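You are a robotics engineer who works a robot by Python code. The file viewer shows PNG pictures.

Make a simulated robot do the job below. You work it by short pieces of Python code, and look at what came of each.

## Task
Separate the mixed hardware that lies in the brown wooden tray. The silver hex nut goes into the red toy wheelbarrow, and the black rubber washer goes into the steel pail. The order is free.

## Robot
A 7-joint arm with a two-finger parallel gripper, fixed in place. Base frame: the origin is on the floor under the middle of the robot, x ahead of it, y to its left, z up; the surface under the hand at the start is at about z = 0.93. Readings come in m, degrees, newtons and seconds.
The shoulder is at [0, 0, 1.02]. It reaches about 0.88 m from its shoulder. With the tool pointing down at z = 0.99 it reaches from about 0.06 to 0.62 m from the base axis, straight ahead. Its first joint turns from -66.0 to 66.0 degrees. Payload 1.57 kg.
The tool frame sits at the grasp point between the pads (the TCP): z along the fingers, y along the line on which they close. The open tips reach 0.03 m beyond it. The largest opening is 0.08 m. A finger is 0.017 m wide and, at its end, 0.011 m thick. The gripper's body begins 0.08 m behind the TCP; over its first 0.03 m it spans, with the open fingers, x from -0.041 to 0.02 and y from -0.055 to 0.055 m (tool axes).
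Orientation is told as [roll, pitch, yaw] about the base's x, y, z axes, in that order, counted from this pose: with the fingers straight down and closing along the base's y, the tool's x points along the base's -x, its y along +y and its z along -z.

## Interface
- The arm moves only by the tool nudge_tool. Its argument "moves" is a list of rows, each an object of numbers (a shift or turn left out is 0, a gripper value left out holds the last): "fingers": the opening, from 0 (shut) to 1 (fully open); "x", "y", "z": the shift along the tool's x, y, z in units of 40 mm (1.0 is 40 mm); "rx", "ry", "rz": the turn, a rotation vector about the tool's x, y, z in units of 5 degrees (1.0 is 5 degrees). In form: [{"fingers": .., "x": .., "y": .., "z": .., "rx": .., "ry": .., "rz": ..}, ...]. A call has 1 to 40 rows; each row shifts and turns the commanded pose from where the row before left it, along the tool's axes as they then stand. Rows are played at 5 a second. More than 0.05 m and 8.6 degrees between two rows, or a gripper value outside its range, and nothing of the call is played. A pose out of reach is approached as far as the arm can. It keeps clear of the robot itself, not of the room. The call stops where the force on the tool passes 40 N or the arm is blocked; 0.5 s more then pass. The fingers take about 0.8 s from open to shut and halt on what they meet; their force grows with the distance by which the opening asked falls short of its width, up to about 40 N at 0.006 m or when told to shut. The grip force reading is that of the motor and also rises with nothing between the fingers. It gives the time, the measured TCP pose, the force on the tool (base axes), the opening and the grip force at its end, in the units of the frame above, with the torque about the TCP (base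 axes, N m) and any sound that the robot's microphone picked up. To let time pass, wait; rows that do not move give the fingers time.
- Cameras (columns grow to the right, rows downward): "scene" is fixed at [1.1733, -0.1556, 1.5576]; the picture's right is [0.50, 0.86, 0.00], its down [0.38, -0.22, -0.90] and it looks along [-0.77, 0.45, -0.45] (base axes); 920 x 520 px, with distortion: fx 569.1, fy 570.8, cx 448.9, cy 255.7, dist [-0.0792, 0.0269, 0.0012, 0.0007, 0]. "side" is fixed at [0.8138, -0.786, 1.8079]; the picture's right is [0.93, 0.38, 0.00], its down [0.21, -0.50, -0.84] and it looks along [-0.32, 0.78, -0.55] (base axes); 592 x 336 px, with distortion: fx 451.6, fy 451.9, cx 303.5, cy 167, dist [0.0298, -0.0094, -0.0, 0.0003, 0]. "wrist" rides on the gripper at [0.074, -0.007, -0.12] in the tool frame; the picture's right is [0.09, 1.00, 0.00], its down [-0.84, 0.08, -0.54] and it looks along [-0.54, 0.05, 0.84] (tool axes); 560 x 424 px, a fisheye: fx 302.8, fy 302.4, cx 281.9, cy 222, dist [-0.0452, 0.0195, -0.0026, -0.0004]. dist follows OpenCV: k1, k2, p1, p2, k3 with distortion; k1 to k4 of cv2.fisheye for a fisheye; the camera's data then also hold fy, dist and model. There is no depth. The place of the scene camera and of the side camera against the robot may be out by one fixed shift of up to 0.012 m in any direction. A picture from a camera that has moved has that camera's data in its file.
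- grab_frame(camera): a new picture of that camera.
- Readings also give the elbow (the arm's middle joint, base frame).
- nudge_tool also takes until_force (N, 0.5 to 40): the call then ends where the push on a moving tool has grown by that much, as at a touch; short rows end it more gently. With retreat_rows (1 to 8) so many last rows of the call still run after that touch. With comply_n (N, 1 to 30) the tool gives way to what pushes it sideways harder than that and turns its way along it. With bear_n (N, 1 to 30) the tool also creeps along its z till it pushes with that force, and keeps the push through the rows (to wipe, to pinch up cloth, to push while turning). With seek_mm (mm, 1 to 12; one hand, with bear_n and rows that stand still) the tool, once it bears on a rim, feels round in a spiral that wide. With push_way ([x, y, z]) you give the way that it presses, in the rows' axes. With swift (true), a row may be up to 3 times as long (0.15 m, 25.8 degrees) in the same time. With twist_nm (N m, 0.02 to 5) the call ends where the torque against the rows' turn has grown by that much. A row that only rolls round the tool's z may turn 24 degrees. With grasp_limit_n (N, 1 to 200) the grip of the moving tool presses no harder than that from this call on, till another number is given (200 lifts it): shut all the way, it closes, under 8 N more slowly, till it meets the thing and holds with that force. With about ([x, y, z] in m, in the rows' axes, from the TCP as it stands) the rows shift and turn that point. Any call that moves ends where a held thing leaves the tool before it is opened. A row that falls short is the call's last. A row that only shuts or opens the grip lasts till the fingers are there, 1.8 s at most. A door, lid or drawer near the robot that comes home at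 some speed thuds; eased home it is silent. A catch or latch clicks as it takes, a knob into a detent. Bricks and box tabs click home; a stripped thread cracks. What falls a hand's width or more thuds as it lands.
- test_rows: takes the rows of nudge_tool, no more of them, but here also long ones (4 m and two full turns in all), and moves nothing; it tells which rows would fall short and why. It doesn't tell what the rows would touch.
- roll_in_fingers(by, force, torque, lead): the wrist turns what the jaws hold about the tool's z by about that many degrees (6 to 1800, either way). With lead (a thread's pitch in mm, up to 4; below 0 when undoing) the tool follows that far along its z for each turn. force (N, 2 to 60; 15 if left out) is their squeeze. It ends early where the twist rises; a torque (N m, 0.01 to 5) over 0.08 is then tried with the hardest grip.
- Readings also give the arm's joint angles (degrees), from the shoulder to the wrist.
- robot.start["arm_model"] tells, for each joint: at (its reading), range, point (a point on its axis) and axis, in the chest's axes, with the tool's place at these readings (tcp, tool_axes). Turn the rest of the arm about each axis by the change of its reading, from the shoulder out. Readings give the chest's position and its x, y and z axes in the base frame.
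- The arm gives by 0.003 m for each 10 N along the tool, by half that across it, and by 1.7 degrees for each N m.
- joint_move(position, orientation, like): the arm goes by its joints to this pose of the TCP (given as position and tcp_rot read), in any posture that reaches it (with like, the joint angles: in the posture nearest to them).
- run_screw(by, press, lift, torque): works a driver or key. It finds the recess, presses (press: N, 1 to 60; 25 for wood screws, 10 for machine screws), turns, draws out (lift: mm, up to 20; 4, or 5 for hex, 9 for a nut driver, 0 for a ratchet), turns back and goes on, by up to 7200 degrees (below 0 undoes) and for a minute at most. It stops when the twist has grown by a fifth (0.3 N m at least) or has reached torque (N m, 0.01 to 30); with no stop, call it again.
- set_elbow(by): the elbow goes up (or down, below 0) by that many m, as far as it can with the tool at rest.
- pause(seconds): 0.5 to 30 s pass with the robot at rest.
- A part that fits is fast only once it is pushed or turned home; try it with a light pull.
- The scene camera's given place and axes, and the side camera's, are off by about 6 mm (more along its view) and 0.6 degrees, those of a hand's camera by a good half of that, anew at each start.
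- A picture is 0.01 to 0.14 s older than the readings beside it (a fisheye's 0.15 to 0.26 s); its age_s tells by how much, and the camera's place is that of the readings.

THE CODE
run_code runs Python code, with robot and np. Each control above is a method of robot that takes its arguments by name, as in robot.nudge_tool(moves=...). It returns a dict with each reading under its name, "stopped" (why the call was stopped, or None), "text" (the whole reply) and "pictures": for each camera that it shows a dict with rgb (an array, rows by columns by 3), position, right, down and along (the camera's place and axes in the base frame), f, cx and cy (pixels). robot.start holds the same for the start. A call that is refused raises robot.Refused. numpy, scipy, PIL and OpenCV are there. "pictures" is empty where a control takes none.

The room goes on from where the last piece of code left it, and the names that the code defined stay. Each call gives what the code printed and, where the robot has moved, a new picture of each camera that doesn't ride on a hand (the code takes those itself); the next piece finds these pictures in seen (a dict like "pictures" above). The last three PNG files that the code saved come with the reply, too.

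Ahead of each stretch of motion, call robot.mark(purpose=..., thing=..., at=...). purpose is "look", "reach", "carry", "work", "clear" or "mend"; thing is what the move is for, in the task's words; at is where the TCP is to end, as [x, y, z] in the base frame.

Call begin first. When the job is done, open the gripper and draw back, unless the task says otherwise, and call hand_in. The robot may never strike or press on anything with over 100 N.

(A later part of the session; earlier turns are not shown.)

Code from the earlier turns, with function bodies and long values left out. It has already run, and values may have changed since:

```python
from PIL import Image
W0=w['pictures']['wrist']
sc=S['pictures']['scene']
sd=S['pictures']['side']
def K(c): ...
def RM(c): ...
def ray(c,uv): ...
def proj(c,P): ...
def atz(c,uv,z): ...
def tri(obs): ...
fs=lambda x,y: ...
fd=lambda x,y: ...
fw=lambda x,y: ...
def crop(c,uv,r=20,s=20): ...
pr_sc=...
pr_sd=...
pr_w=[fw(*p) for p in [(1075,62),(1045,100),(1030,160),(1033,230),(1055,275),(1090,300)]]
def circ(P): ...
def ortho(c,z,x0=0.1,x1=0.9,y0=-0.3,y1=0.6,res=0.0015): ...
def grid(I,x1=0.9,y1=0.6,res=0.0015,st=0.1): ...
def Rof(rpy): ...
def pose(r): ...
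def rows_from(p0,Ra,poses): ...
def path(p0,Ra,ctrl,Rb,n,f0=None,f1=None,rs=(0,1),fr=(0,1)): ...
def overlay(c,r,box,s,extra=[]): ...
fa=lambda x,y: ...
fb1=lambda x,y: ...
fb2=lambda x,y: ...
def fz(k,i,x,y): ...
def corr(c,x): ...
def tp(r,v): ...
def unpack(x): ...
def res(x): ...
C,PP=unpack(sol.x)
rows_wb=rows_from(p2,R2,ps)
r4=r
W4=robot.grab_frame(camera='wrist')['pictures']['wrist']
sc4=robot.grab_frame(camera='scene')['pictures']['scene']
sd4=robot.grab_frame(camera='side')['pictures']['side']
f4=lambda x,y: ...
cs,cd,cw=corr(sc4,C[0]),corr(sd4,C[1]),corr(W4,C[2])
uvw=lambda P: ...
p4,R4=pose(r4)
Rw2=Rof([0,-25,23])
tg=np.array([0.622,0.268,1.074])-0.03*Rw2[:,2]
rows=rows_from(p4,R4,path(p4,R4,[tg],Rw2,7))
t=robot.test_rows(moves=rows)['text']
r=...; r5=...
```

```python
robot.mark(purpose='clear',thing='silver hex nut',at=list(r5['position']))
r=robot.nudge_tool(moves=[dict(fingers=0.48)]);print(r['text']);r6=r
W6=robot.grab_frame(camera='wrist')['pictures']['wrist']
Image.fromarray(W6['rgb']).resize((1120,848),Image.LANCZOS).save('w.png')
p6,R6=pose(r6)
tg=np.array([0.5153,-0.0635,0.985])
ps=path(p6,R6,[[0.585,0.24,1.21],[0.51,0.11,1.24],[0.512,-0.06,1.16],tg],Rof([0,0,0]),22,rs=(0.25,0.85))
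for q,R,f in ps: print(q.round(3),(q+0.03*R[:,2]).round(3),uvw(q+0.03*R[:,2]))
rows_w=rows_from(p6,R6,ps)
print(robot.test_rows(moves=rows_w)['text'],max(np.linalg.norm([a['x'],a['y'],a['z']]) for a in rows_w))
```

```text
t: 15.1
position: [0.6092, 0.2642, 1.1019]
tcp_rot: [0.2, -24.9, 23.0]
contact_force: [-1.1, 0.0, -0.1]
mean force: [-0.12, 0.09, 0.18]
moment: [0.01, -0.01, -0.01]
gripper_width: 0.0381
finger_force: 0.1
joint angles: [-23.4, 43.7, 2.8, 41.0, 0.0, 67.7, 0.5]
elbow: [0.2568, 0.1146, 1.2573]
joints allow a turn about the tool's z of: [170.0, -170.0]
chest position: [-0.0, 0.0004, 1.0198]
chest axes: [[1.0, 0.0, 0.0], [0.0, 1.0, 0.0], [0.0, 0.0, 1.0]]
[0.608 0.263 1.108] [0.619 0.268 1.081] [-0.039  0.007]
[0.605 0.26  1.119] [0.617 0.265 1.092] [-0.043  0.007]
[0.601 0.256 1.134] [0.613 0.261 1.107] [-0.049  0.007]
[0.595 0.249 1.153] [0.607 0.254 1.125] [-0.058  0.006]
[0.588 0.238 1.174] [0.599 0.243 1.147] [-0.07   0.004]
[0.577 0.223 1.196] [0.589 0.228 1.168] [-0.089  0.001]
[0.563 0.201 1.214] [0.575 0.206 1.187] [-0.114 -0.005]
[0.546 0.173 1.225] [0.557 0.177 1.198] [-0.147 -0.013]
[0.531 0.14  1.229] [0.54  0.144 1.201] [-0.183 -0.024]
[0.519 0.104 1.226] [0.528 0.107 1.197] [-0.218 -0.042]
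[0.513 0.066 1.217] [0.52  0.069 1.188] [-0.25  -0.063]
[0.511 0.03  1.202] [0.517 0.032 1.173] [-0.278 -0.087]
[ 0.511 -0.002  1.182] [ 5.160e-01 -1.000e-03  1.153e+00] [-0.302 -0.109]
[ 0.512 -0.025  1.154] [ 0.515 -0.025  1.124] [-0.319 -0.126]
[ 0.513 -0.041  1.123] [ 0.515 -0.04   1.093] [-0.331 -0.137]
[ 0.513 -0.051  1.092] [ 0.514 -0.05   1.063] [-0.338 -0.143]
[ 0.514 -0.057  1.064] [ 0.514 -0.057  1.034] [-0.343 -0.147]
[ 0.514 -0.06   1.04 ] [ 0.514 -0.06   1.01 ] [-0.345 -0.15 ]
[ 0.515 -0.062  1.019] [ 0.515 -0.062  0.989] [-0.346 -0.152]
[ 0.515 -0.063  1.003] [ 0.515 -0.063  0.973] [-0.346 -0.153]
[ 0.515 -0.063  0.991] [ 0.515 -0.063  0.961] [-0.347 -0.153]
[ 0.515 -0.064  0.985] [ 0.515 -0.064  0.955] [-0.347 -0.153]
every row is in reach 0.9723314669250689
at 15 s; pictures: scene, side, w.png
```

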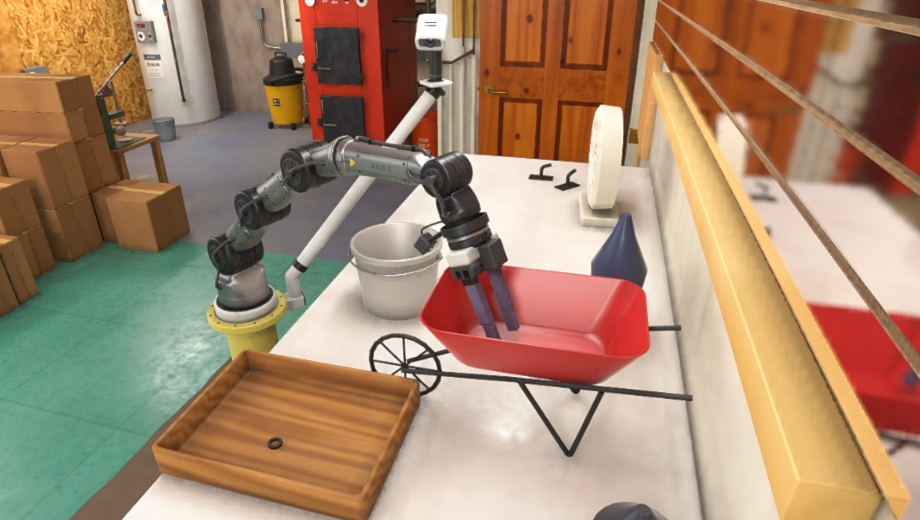

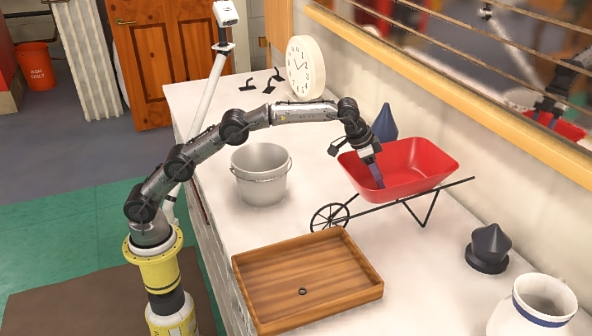

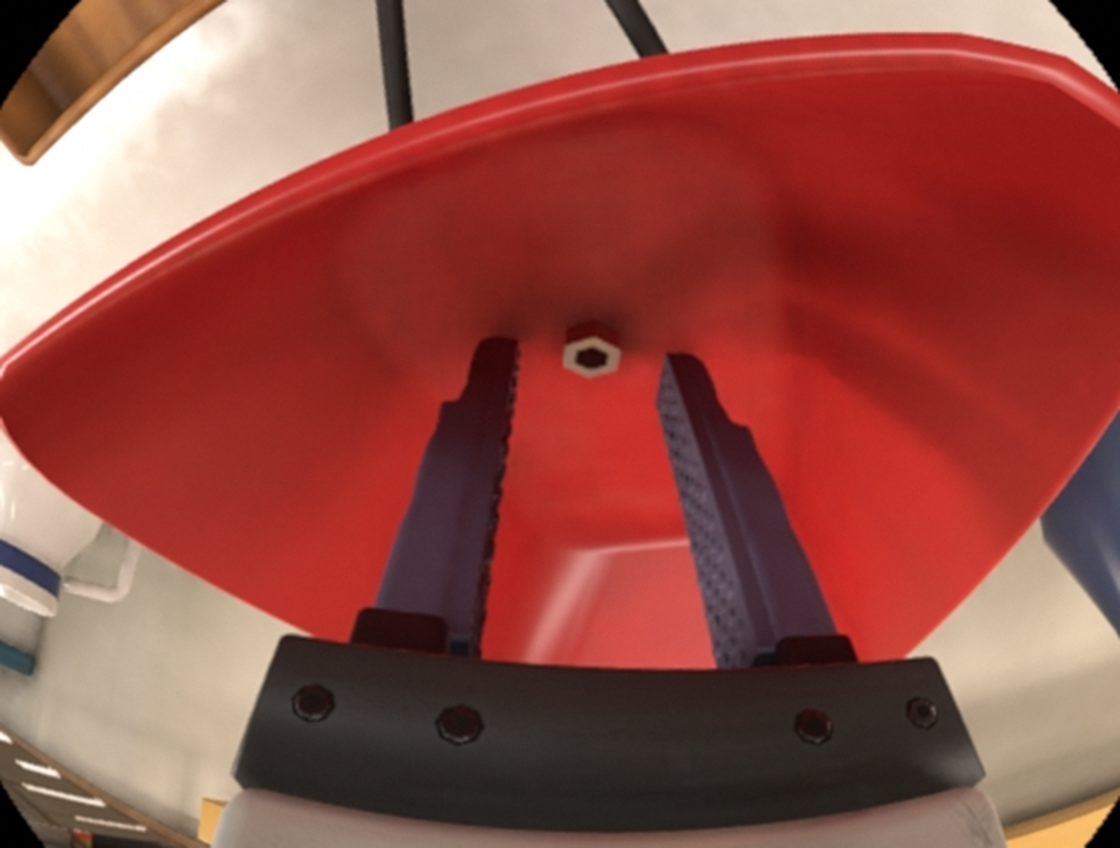

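```python
robot.mark(purpose='reach',thing='black rubber washer',at=[0.5153,-0.0635,0.967])
r=robot.nudge_tool(moves=rows_w);print(r['text']);r7=r
W7=robot.grab_frame(camera='wrist')['pictures']['wrist']
Image.fromarray(overlay(corr(W7,C[2]),r7,(210,125,390,260),6,[PP['washer']])).save('a.png')
sc7=robot.grab_frame(camera='scene')['pictures']['scene']
Image.fromarray(overlay(corr(sc7,C[0]),r7,(243,405,303,465),14,[PP['washer']])).save('b.png')
```

```text
t: 19.9
position: [0.5139, -0.0649, 0.9836]
tcp_rot: [-0.3, 0.1, -0.2]
contact_force: [-0.4, 0.9, 0.1]
moment: [-0.02, 0.0, 0.01]
gripper_width: 0.0381
finger_force: 0.0
joint angles: [7.0, 28.9, 15.8, 68.4, -0.4, 66.9, -6.7]
elbow: [0.2376, -0.0282, 1.2943]
joints allow a turn about the tool's z of: [180.0, -160.0]
chest position: [-0.0, 0.0004, 1.0198]
chest axes: [[1.0, 0.0, 0.0], [0.0, 1.0, 0.0], [0.0, 0.0, 1.0]]
at 20 s; pictures: scene, side, a.png, b.png
```

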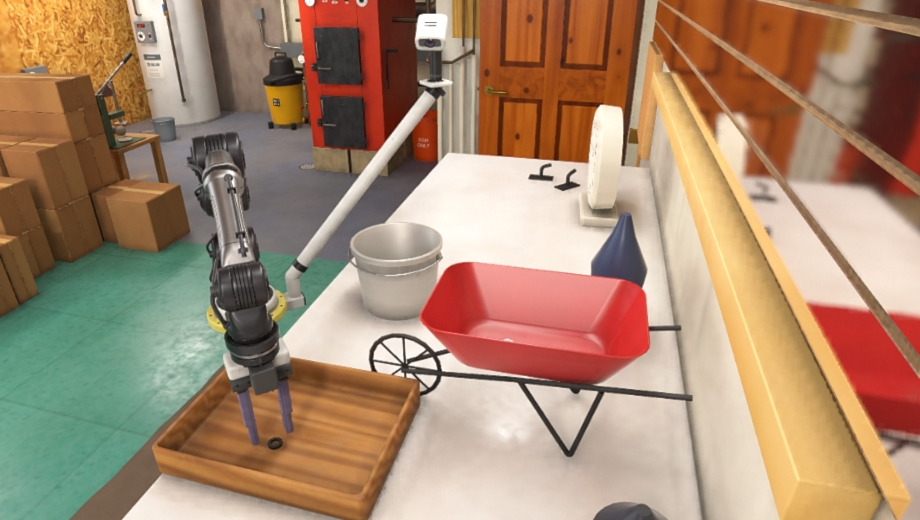

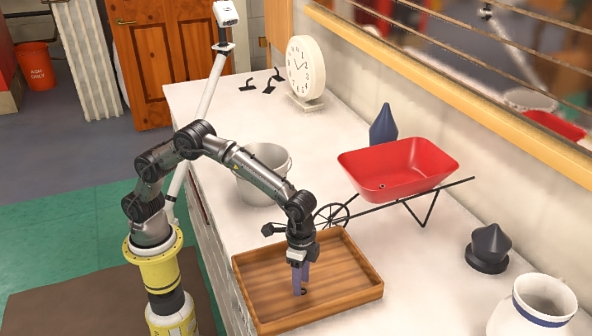

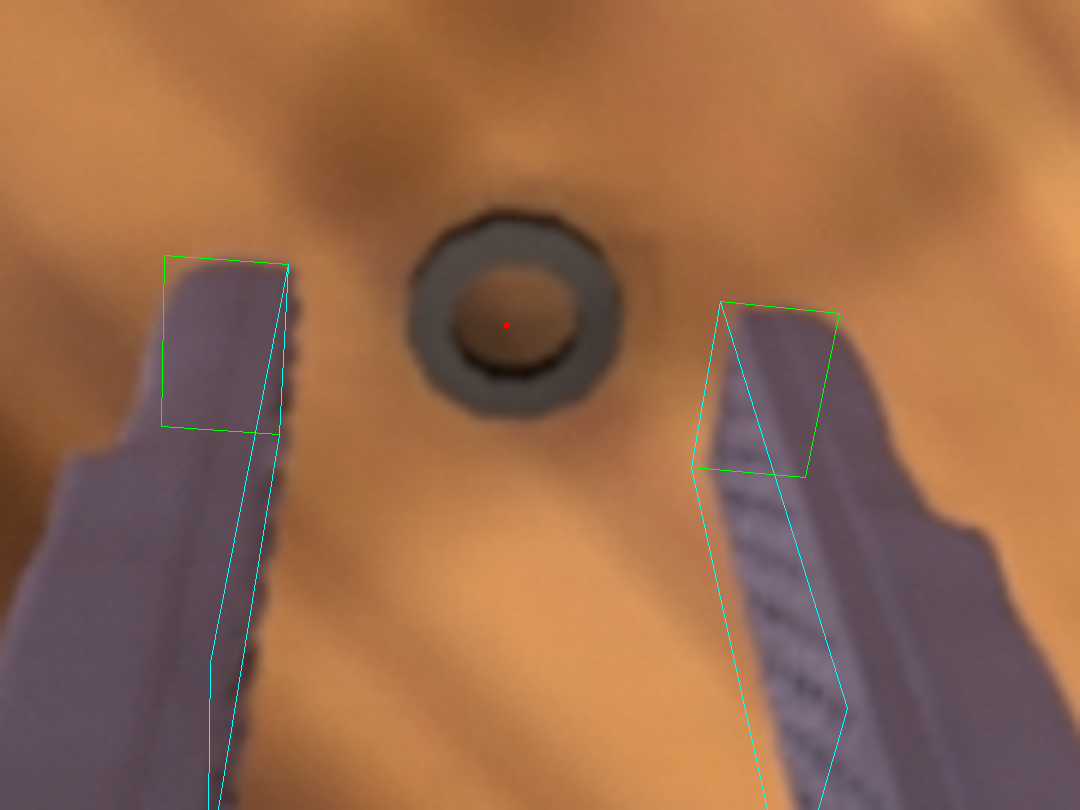

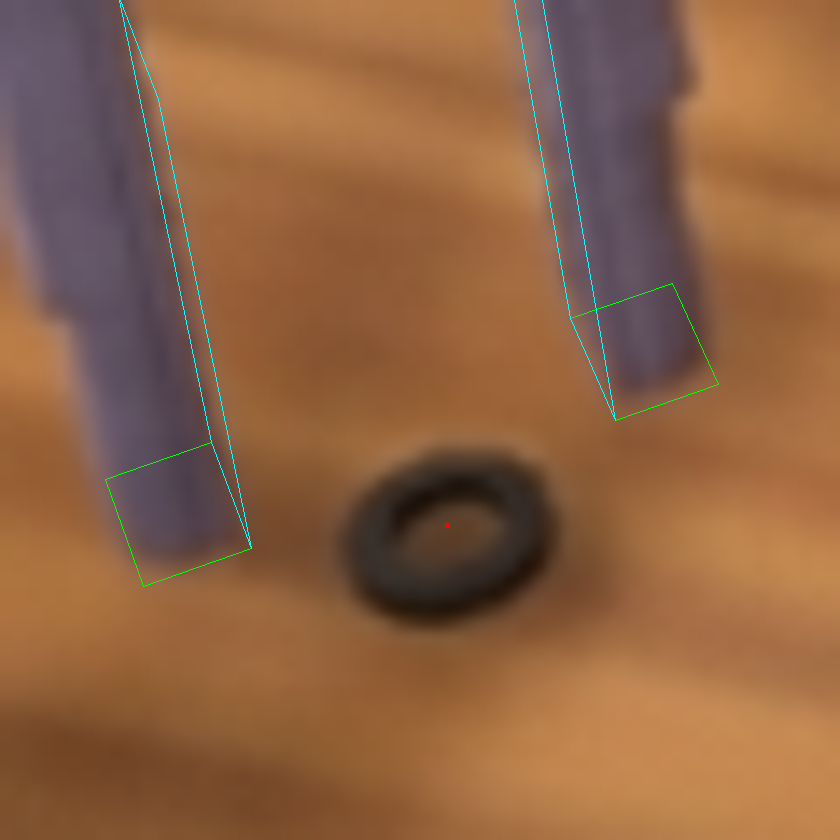

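```python
rows=[dict(z=.005/.04,x=-.0008/.04,y=.0006/.04),dict(z=.005/.04),dict(z=.003/.04),dict(z=.002/.04)]+[dict(z=.001/.04)]*9
r=robot.nudge_tool(moves=rows,until_force=2.5);print(r['text']);r8=r
W8=robot.grab_frame(camera='wrist')['pictures']['wrist']
Image.fromarray(overlay(corr(W8,C[2]),r8,(210,125,390,260),6,[PP['washer']])).save('a.png')
```

```text
t: 22.2
position: [0.5143, -0.0643, 0.967]
tcp_rot: [-0.3, 0.1, -0.1]
contact_force: [-0.2, -0.5, 0.8]
moment: [0.01, 0.02, 0.01]
gripper_width: 0.0381
finger_force: 0.0
joint angles: [6.9, 29.5, 16.8, 69.1, -0.4, 64.6, -6.6]
elbow: [0.2424, -0.0312, 1.2851]
joints allow a turn about the tool's z of: [180.0, -160.0]
chest position: [-0.0, 0.0004, 1.0198]
chest axes: [[1.0, 0.0, 0.0], [0.0, 1.0, 0.0], [0.0, 0.0, 1.0]]
stopped in row 9: the force on the tool changed by as much as was asked; the commanded pose now lies on the row's line, as far along as the tool got
at 22 s; pictures: scene, side, a.png
```

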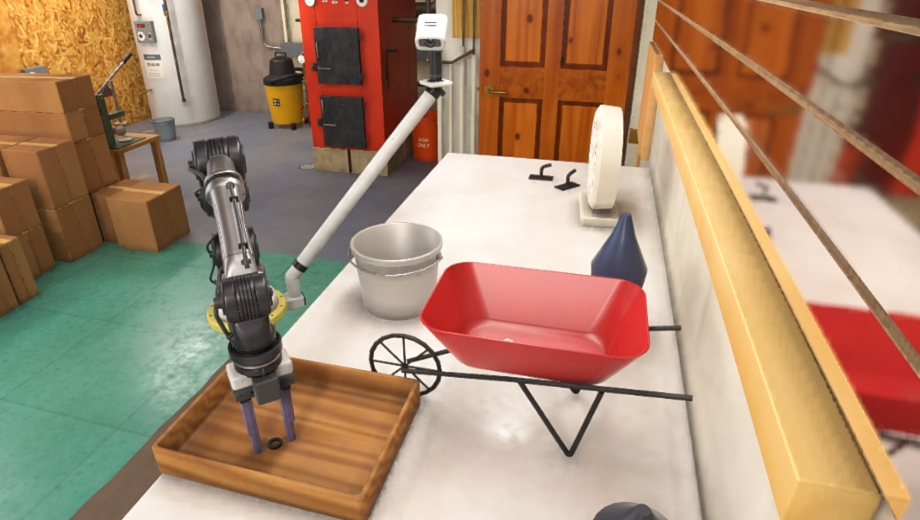

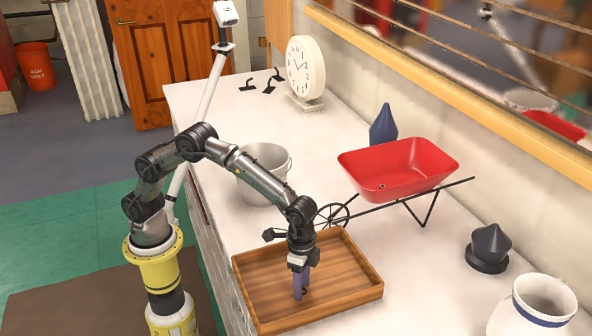

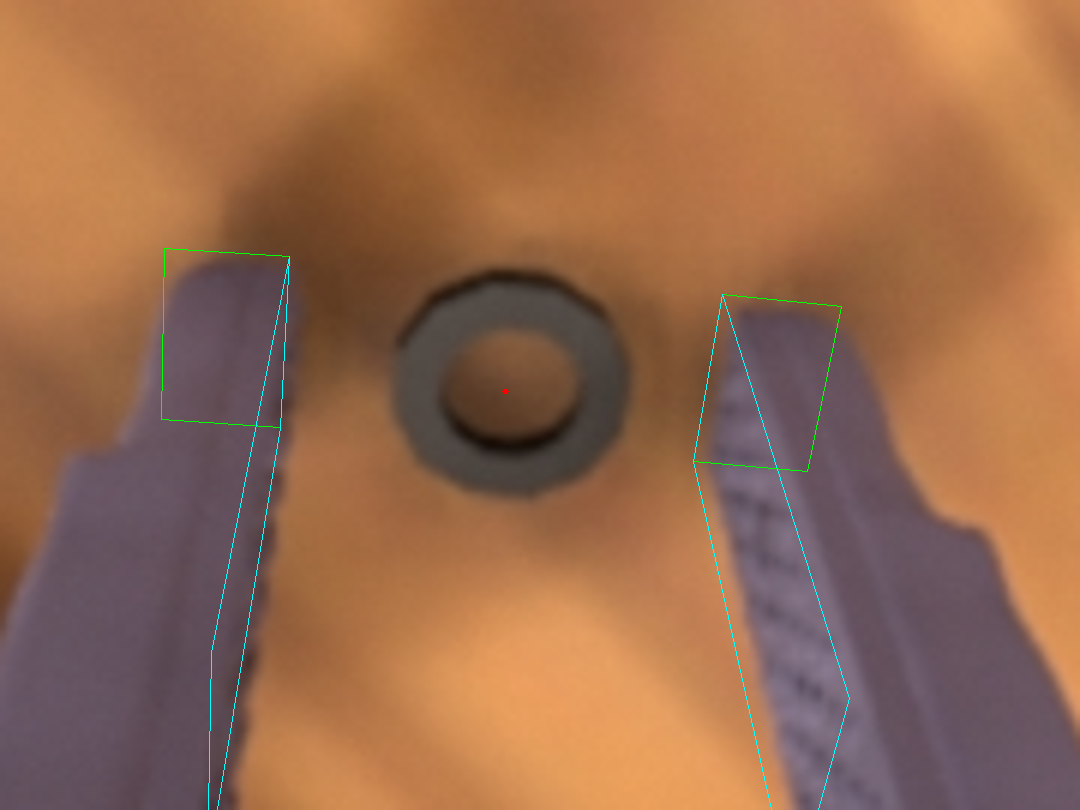

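```python
r=robot.nudge_tool(moves=[dict(fingers=0)],grasp_limit_n=10);print(r['text']);r9=r
W9=robot.grab_frame(camera='wrist')['pictures']['wrist']
Image.fromarray(W9['rgb']).crop((210,125,390,260)).resize((900,675),Image.BICUBIC).save('a.png')
for z in [1.065,1.07,1.075,1.08,1.085]:
    print(z,[circ(np.array([atz(corr(c,C[i]),p,z) for p in ps])) for i,(c,ps) in enumerate([(sc,pr_sc),(sd,pr_sd),(W0,pr_w)])])
pb_sc=[fs(*p) for p in [(680,325),(710,347),(770,359),(830,350)]];pb_sd=[fd(*p) for p in [(215,402),(250,425),(310,434),(370,420),(410,390)]];pb_w=[fw(*p) for p in [(985,72),(962,100),(952,145),(965,195),(1000,230)]]
print('base',[circ(np.array([atz(corr(c,C[i]),p,0.931) for p in ps])) for i,(c,ps) in enumerate([(sc,pb_sc),(sd,pb_sd),(W0,pb_w)])])
```

```text
t: 23.9
position: [0.5158, -0.0645, 0.9678]
tcp_rot: [-0.3, 0.1, -0.1]
contact_force: [0.0, 0.6, -0.2]
mean force: [0.25, -0.05, 0.27]
moment: [-0.02, -0.01, 0.0]
gripper_width: 0.0216
finger_force: 11.6
joint angles: [6.9, 29.6, 16.8, 68.9, -0.4, 64.7, -6.7]
elbow: [0.2427, -0.0307, 1.2891]
joints allow a turn about the tool's z of: [180.0, -160.0]
chest position: [-0.0, 0.0004, 1.0198]
chest axes: [[1.0, 0.0, 0.0], [0.0, 1.0, 0.0], [0.0, 0.0, 1.0]]
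1.065 [array([0.2216, 0.28  , 0.0951, 0.0025]), array([0.2299, 0.2827, 0.092 , 0.002 ]), array([0.2445, 0.2546, 0.0845, 0.0007])]
1.07 [array([0.2314, 0.2756, 0.0941, 0.0025]), array([0.2339, 0.2755, 0.0914, 0.002 ]), array([0.2453, 0.2486, 0.0831, 0.0007])]
1.075 [array([0.2411, 0.2712, 0.0931, 0.0025]), array([0.2378, 0.2683, 0.0908, 0.002 ]), array([0.246 , 0.2426, 0.0816, 0.0007])]
1.08 [array([0.2508, 0.2668, 0.0922, 0.0024]), array([0.2417, 0.2612, 0.0902, 0.002 ]), array([0.2468, 0.2366, 0.0802, 0.0007])]
1.085 [array([0.2605, 0.2624, 0.0912, 0.0024]), array([0.2457, 0.254 , 0.0896, 0.0019]), array([0.2476, 0.2306, 0.0787, 0.0007])]
base [array([0.2302, 0.278 , 0.0737, 0.0003]), array([2.335e-01, 2.741e-01, 6.940e-02, 2.000e-04]), array([0.2396, 0.2768, 0.0739, 0.0004])]
at 24 s; pictures: scene, side, a.png
```

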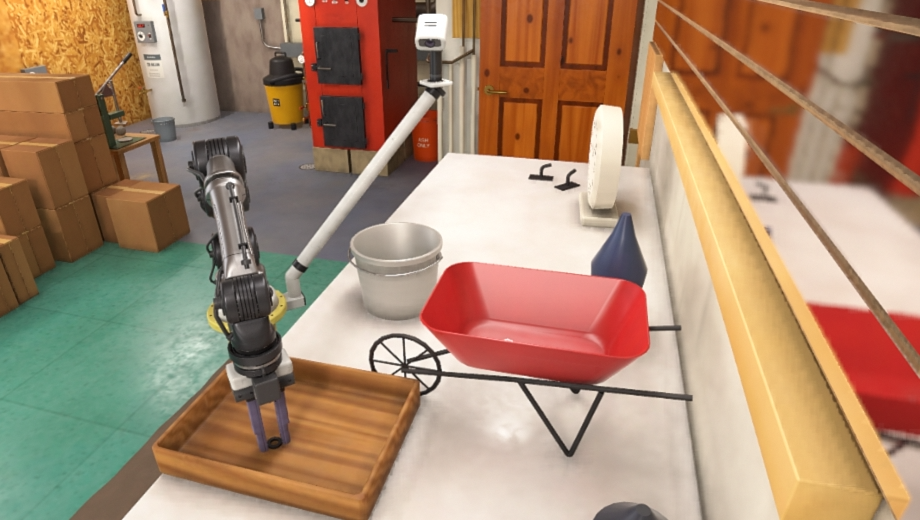

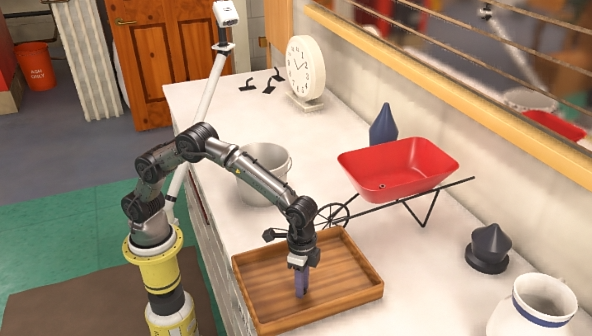

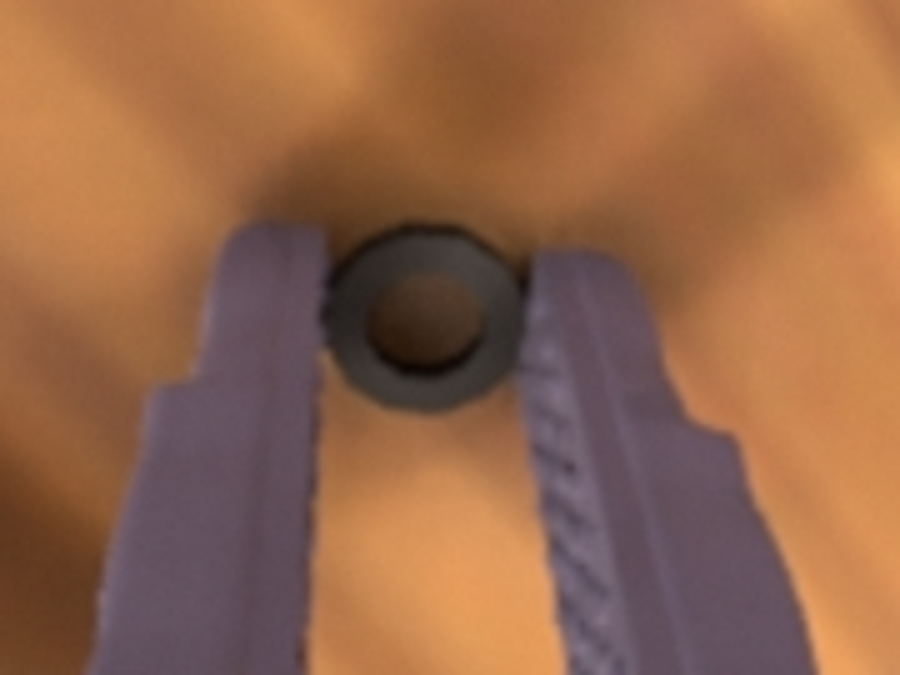

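```python
p9,R9=pose(r9)
Rp=Rof([0,0,45])
tg=np.array([0.230,0.268,1.095])
ps=path(p9,R9,[p9+[0,0,0.10],[0.40,0.08,1.17],[0.235,0.263,1.18],tg],Rp,22,rs=(0.1,0.85))
for q,R,f in ps: print(q.round(3),round(float(np.hypot(q[0]-.235,q[1]-.273)),3))
rows=rows_from(p9,R9,ps)
t=robot.test_rows(moves=rows)['text'];print(t,max(np.linalg.norm([a['x'],a['y'],a['z']]) for a in rows))
ok=all(q[2]-0.03>1.10 for q,R,f in ps if 0.05<np.hypot(q[0]-.235,q[1]-.273)<0.14)
if t.startswith('every') and ok:
    robot.mark(purpose='carry',thing='black rubber washer',at=[0.230,0.268,0.982])
    r=robot.nudge_tool(moves=rows);print(r['text']);r10=r
    W10=robot.grab_frame(camera='wrist')['pictures']['wrist']
    Image.fromarray(W10['rgb']).resize((1120,848),Image.LANCZOS).save('w.png')
    sc10=robot.grab_frame(camera='scene')['pictures']['scene'];sd10=robot.grab_frame(camera='side')['pictures']['side']
    Image.fromarray(sc10['rgb']).crop((310,100,490,330)).resize((900,1150),Image.LANCZOS).save('sc.png')
    Image.fromarray(sd10['rgb']).crop((200,60,320,210)).resize((840,1050),Image.LANCZOS).save('sd.png')
```

```text
[ 0.516 -0.064  0.974] 0.439
[ 0.515 -0.064  0.986] 0.438
[ 0.514 -0.062  1.002] 0.436
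[ 0.511 -0.058  1.022] 0.431
[ 0.505 -0.051  1.046] 0.421
[ 0.495 -0.039  1.07 ] 0.406
[ 0.481 -0.021  1.093] 0.384
[4.630e-01 1.000e-03 1.114e+00] 0.355
[0.443 0.027 1.131] 0.322
[0.42  0.054 1.146] 0.287
[0.396 0.083 1.158] 0.249
[0.371 0.112 1.166] 0.211
[0.345 0.14  1.172] 0.173
[0.321 0.168 1.175] 0.136
[0.297 0.194 1.175] 0.101
[0.276 0.218 1.17 ] 0.069
[0.258 0.238 1.16 ] 0.042
[0.244 0.253 1.145] 0.022
[0.236 0.262 1.128] 0.011
[0.232 0.266 1.113] 0.008
[0.231 0.267 1.101] 0.007
[0.23  0.268 1.095] 0.007
every row is in reach 0.9826872723450362
t: 28.6
position: [0.2281, 0.2682, 1.0937]
tcp_rot: [0.0, -0.2, 45.1]
contact_force: [0.5, 0.8, -0.9]
moment: [0.0, 0.02, -0.03]
gripper_width: 0.0217
finger_force: 10.0
joint angles: [-49.5, -2.4, 16.9, 93.2, -0.1, 72.3, 4.4]
elbow: [0.0445, 0.0525, 1.3763]
joints allow a turn about the tool's z of: [160.0, -170.0]
chest position: [-0.0, 0.0004, 1.0198]
chest axes: [[1.0, 0.0, 0.0], [0.0, 1.0, 0.0], [0.0, 0.0, 1.0]]
at 29 s; pictures: scene, side, w.png, sc.png, sd.png
```

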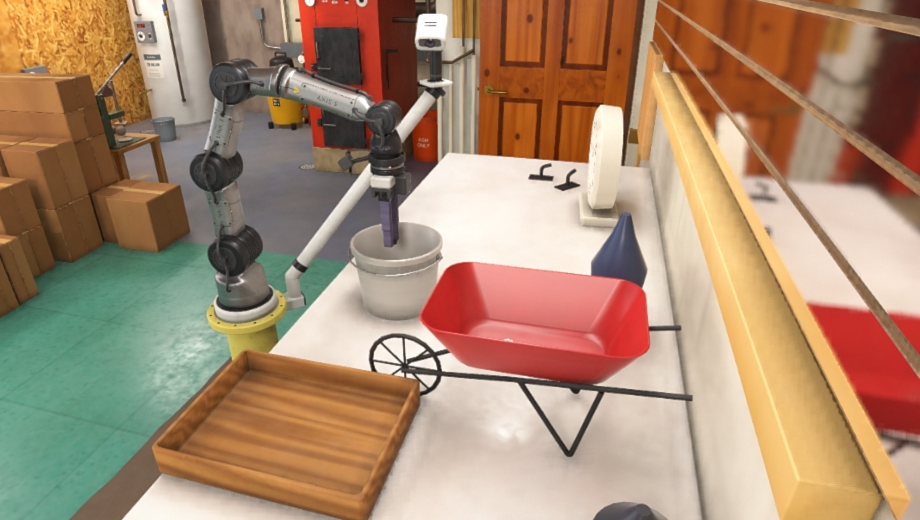

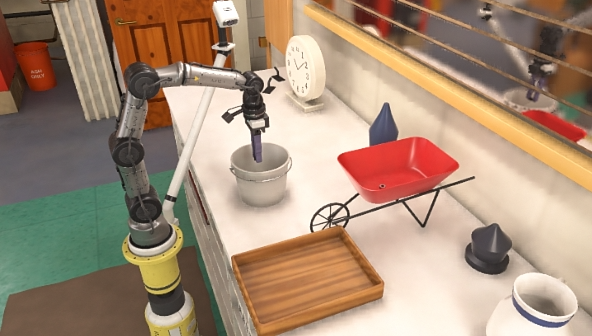

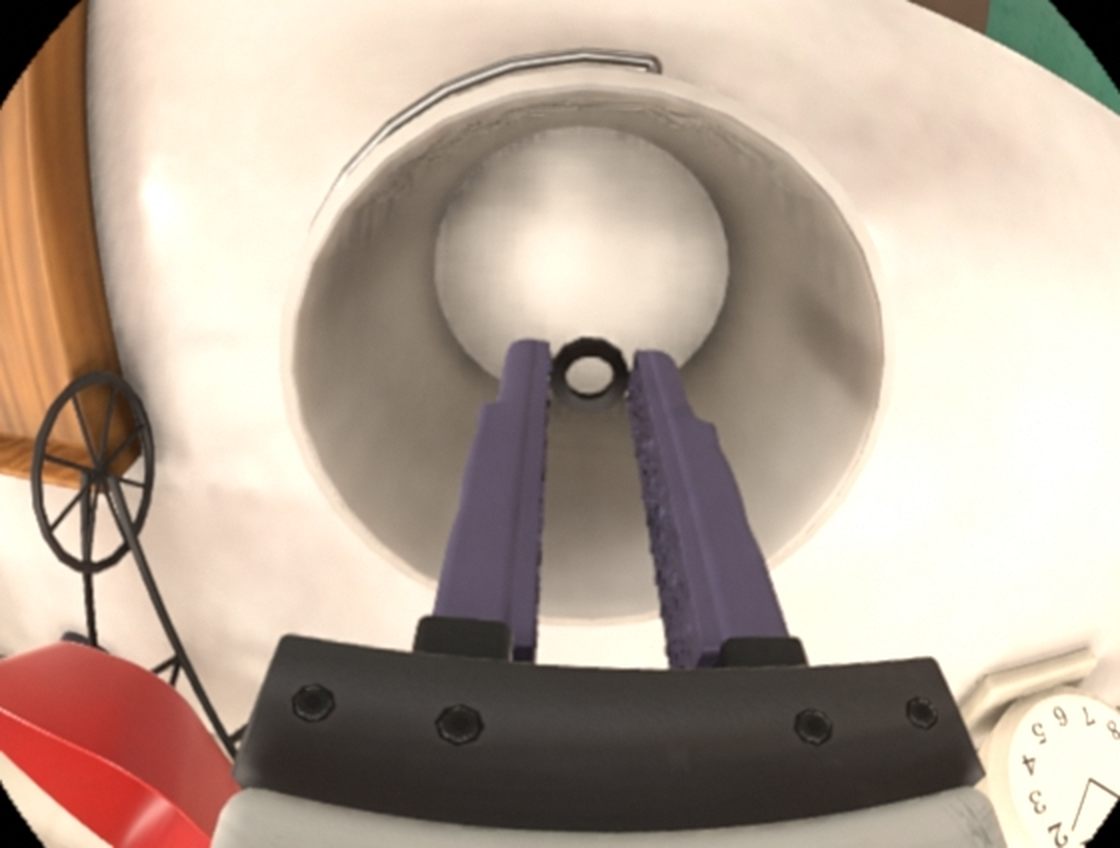

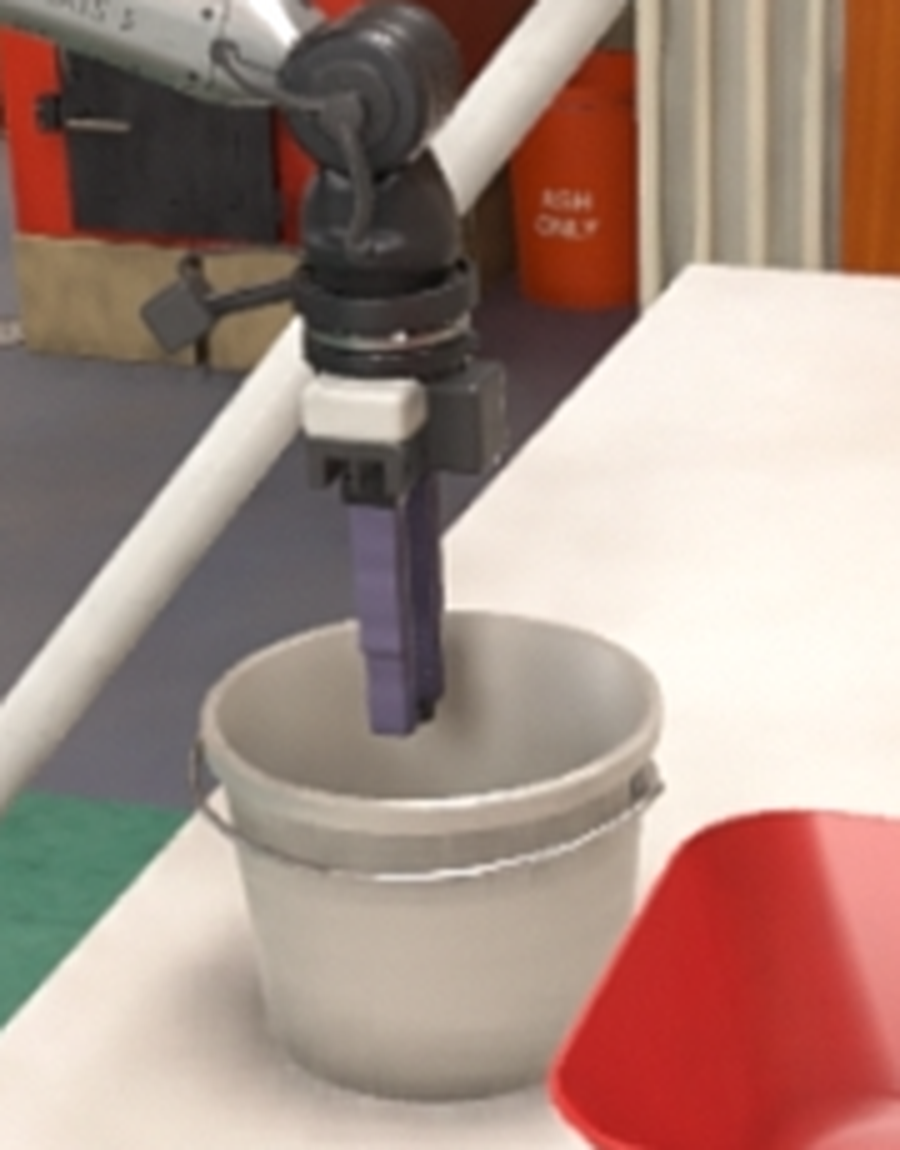

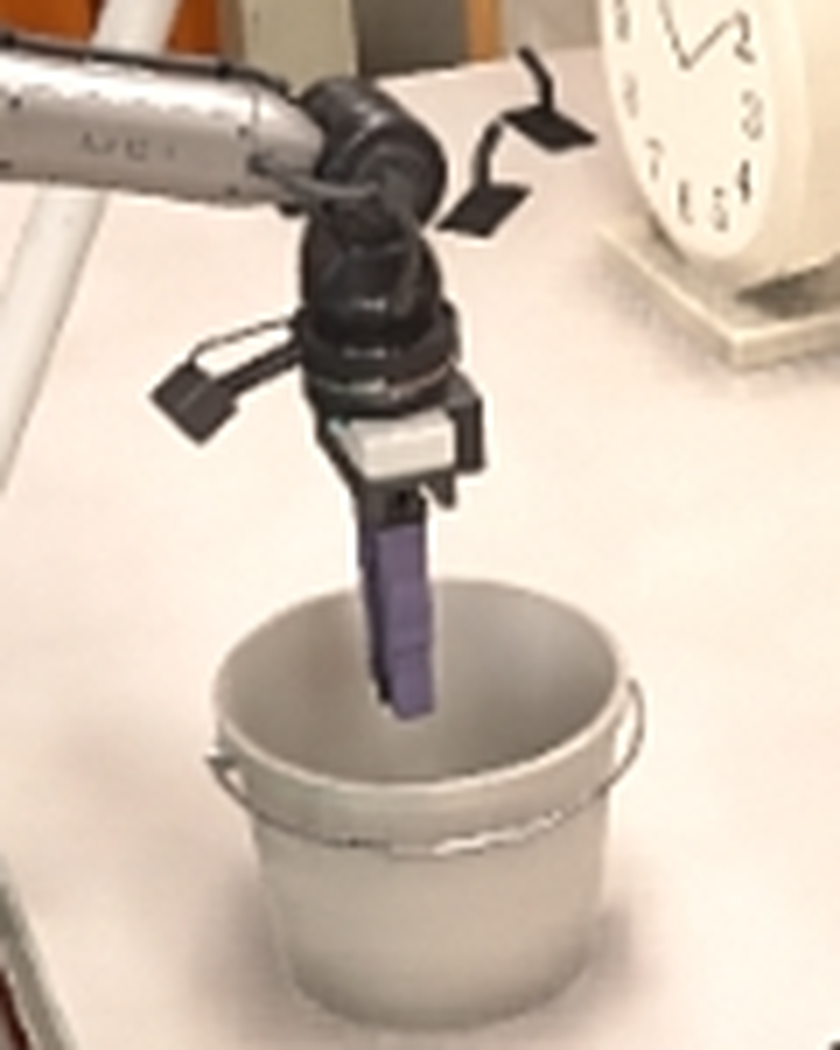

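```python
cw=corr(W10,C[2]);p10,R10=pose(r10)
rim=[(293,360),(320,255),(400,150),(490,100),(580,89),(680,103),(780,160),(855,250),(884,350),(860,465),(780,560),(600,619),(430,578),(325,470)]
flo=[(435,265),(470,170),(530,132),(585,126),(650,143),(710,200),(729,268),(705,335),(460,340),(495,375)]
for z in [1.065,1.072,1.08]: print('rim',z,circ(np.array([atz(cw,fw(*p),z) for p in rim])))
for z in [.93,.94,.95,.96]: print('floor',z,circ(np.array([atz(cw,fw(*p),z) for p in flo])))
P,e=tri([(corr(sc10,C[0]),(310+170/5-.4,100+355/5-.4)),(corr(sd10,C[1]),(200+200/7-.4,60+446/7-.4))]);print('cam low',P,e,R10.T@(P-p10))
Image.fromarray(W10['rgb']).crop((210,125,390,260)).resize((900,675),Image.BICUBIC).save('a.png')
```

```text
rim 1.065 [0.2336 0.2781 0.0871 0.0011]
rim 1.072 [0.2313 0.2748 0.0829 0.001 ]
rim 1.08 [0.2286 0.271  0.0781 0.001 ]
floor 0.93 [0.2336 0.276  0.0713 0.0006]
floor 0.94 [0.2318 0.2736 0.0688 0.0006]
floor 0.95 [0.2301 0.2712 0.0662 0.0006]
floor 0.96 [0.2284 0.2689 0.0637 0.0005]
cam low [0.1835 0.1946 1.2162] [0.0004, 0.0004] [ 0.08318757 -0.02036019 -0.12279113]
at 29 s; pictures: a.png
```

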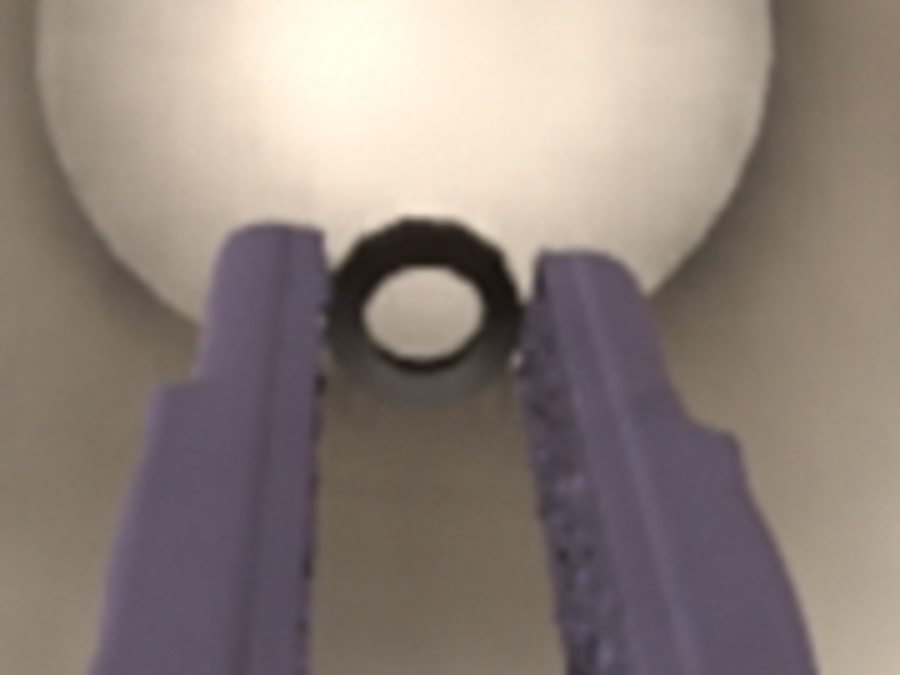

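```python
tg=np.array([0.2288,0.2712,0.974])
rows=rows_from(p10,R10,path(p10,R10,[tg],Rp,11))
t=robot.test_rows(moves=rows)['text'];print(t)
if t.startswith('every'):
    robot.mark(purpose='carry',thing='black rubber washer',at=tg.tolist())
    r=robot.nudge_tool(moves=rows);print(r['text']);r11=r
    W11=robot.grab_frame(camera='wrist')['pictures']['wrist']
    Image.fromarray(W11['rgb']).resize((1120,848),Image.LANCZOS).save('w.png')
```

```text
every row is in reach
t: 31.0
position: [0.2289, 0.2704, 0.9746]
tcp_rot: [0.0, -0.1, 45.1]
contact_force: [0.1, 0.2, 0.7]
moment: [0.02, 0.0, -0.03]
gripper_width: 0.0217
finger_force: 10.0
joint angles: [-49.7, 0.0, 27.3, 101.6, -0.1, 51.1, 4.7]
elbow: [0.0712, 0.0851, 1.3569]
joints allow a turn about the tool's z of: [160.0, -170.0]
chest position: [-0.0, 0.0004, 1.0198]
chest axes: [[1.0, 0.0, 0.0], [0.0, 1.0, 0.0], [0.0, 0.0, 1.0]]
at 31 s; pictures: scene, side, w.png
```

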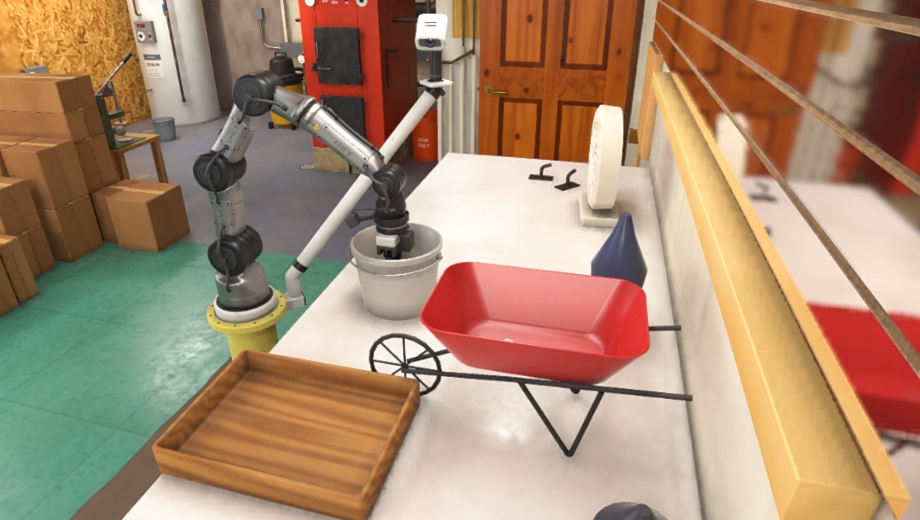

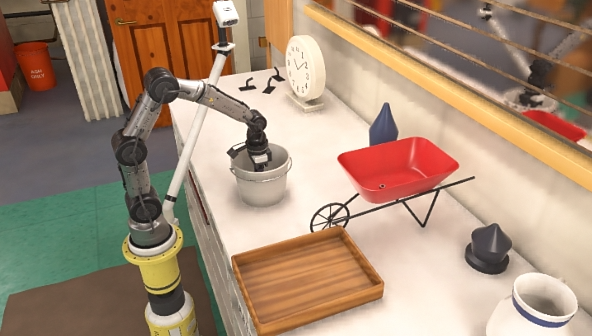

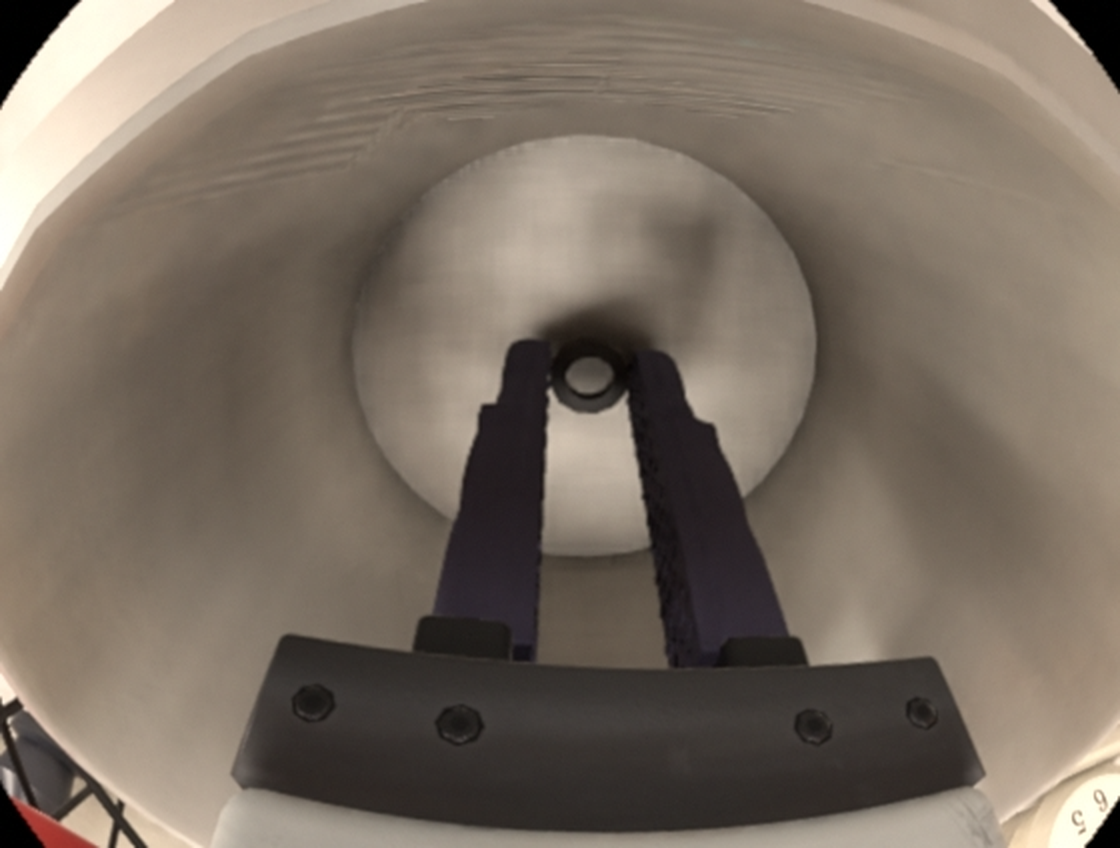

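```python
p11,R11=pose(r11)
tg=np.array([0.2289,0.2704,1.21])
robot.mark(purpose='clear',thing='black rubber washer',at=tg.tolist())
rows=[dict(fingers=0.48)]+rows_from(p11,R11,path(p11,R11,[tg],R11,11,0.48,1.0,fr=(0.35,0.95)))
r=robot.nudge_tool(moves=rows);print(r['text'])
W12=robot.grab_frame(camera='wrist')['pictures']['wrist']
Image.fromarray(W12['rgb']).resize((1120,848),Image.LANCZOS).save('w.png')
sd12=robot.grab_frame(camera='side')['pictures']['side']
Image.fromarray(sd12['rgb']).crop((200,120,500,336)).resize((1500,1080),Image.LANCZOS).save('sd.png')
```

```text
t: 34.5
position: [0.2293, 0.2701, 1.2105]
tcp_rot: [-0.1, 0.2, 45.1]
contact_force: [1.5, 1.0, 0.2]
moment: [0.01, 0.0, 0.0]
gripper_width: 0.08
finger_force: 0.0
joint angles: [-49.9, 2.7, 6.8, 76.5, -0.2, 94.2, 4.8]
elbow: [0.0417, 0.0507, 1.3805]
joints allow a turn about the tool's z of: [160.0, -170.0]
chest position: [-0.0, 0.0004, 1.0198]
chest axes: [[1.0, 0.0, 0.0], [0.0, 1.0, 0.0], [0.0, 0.0, 1.0]]
at 34 s; pictures: scene, side, w.png, sd.png
```

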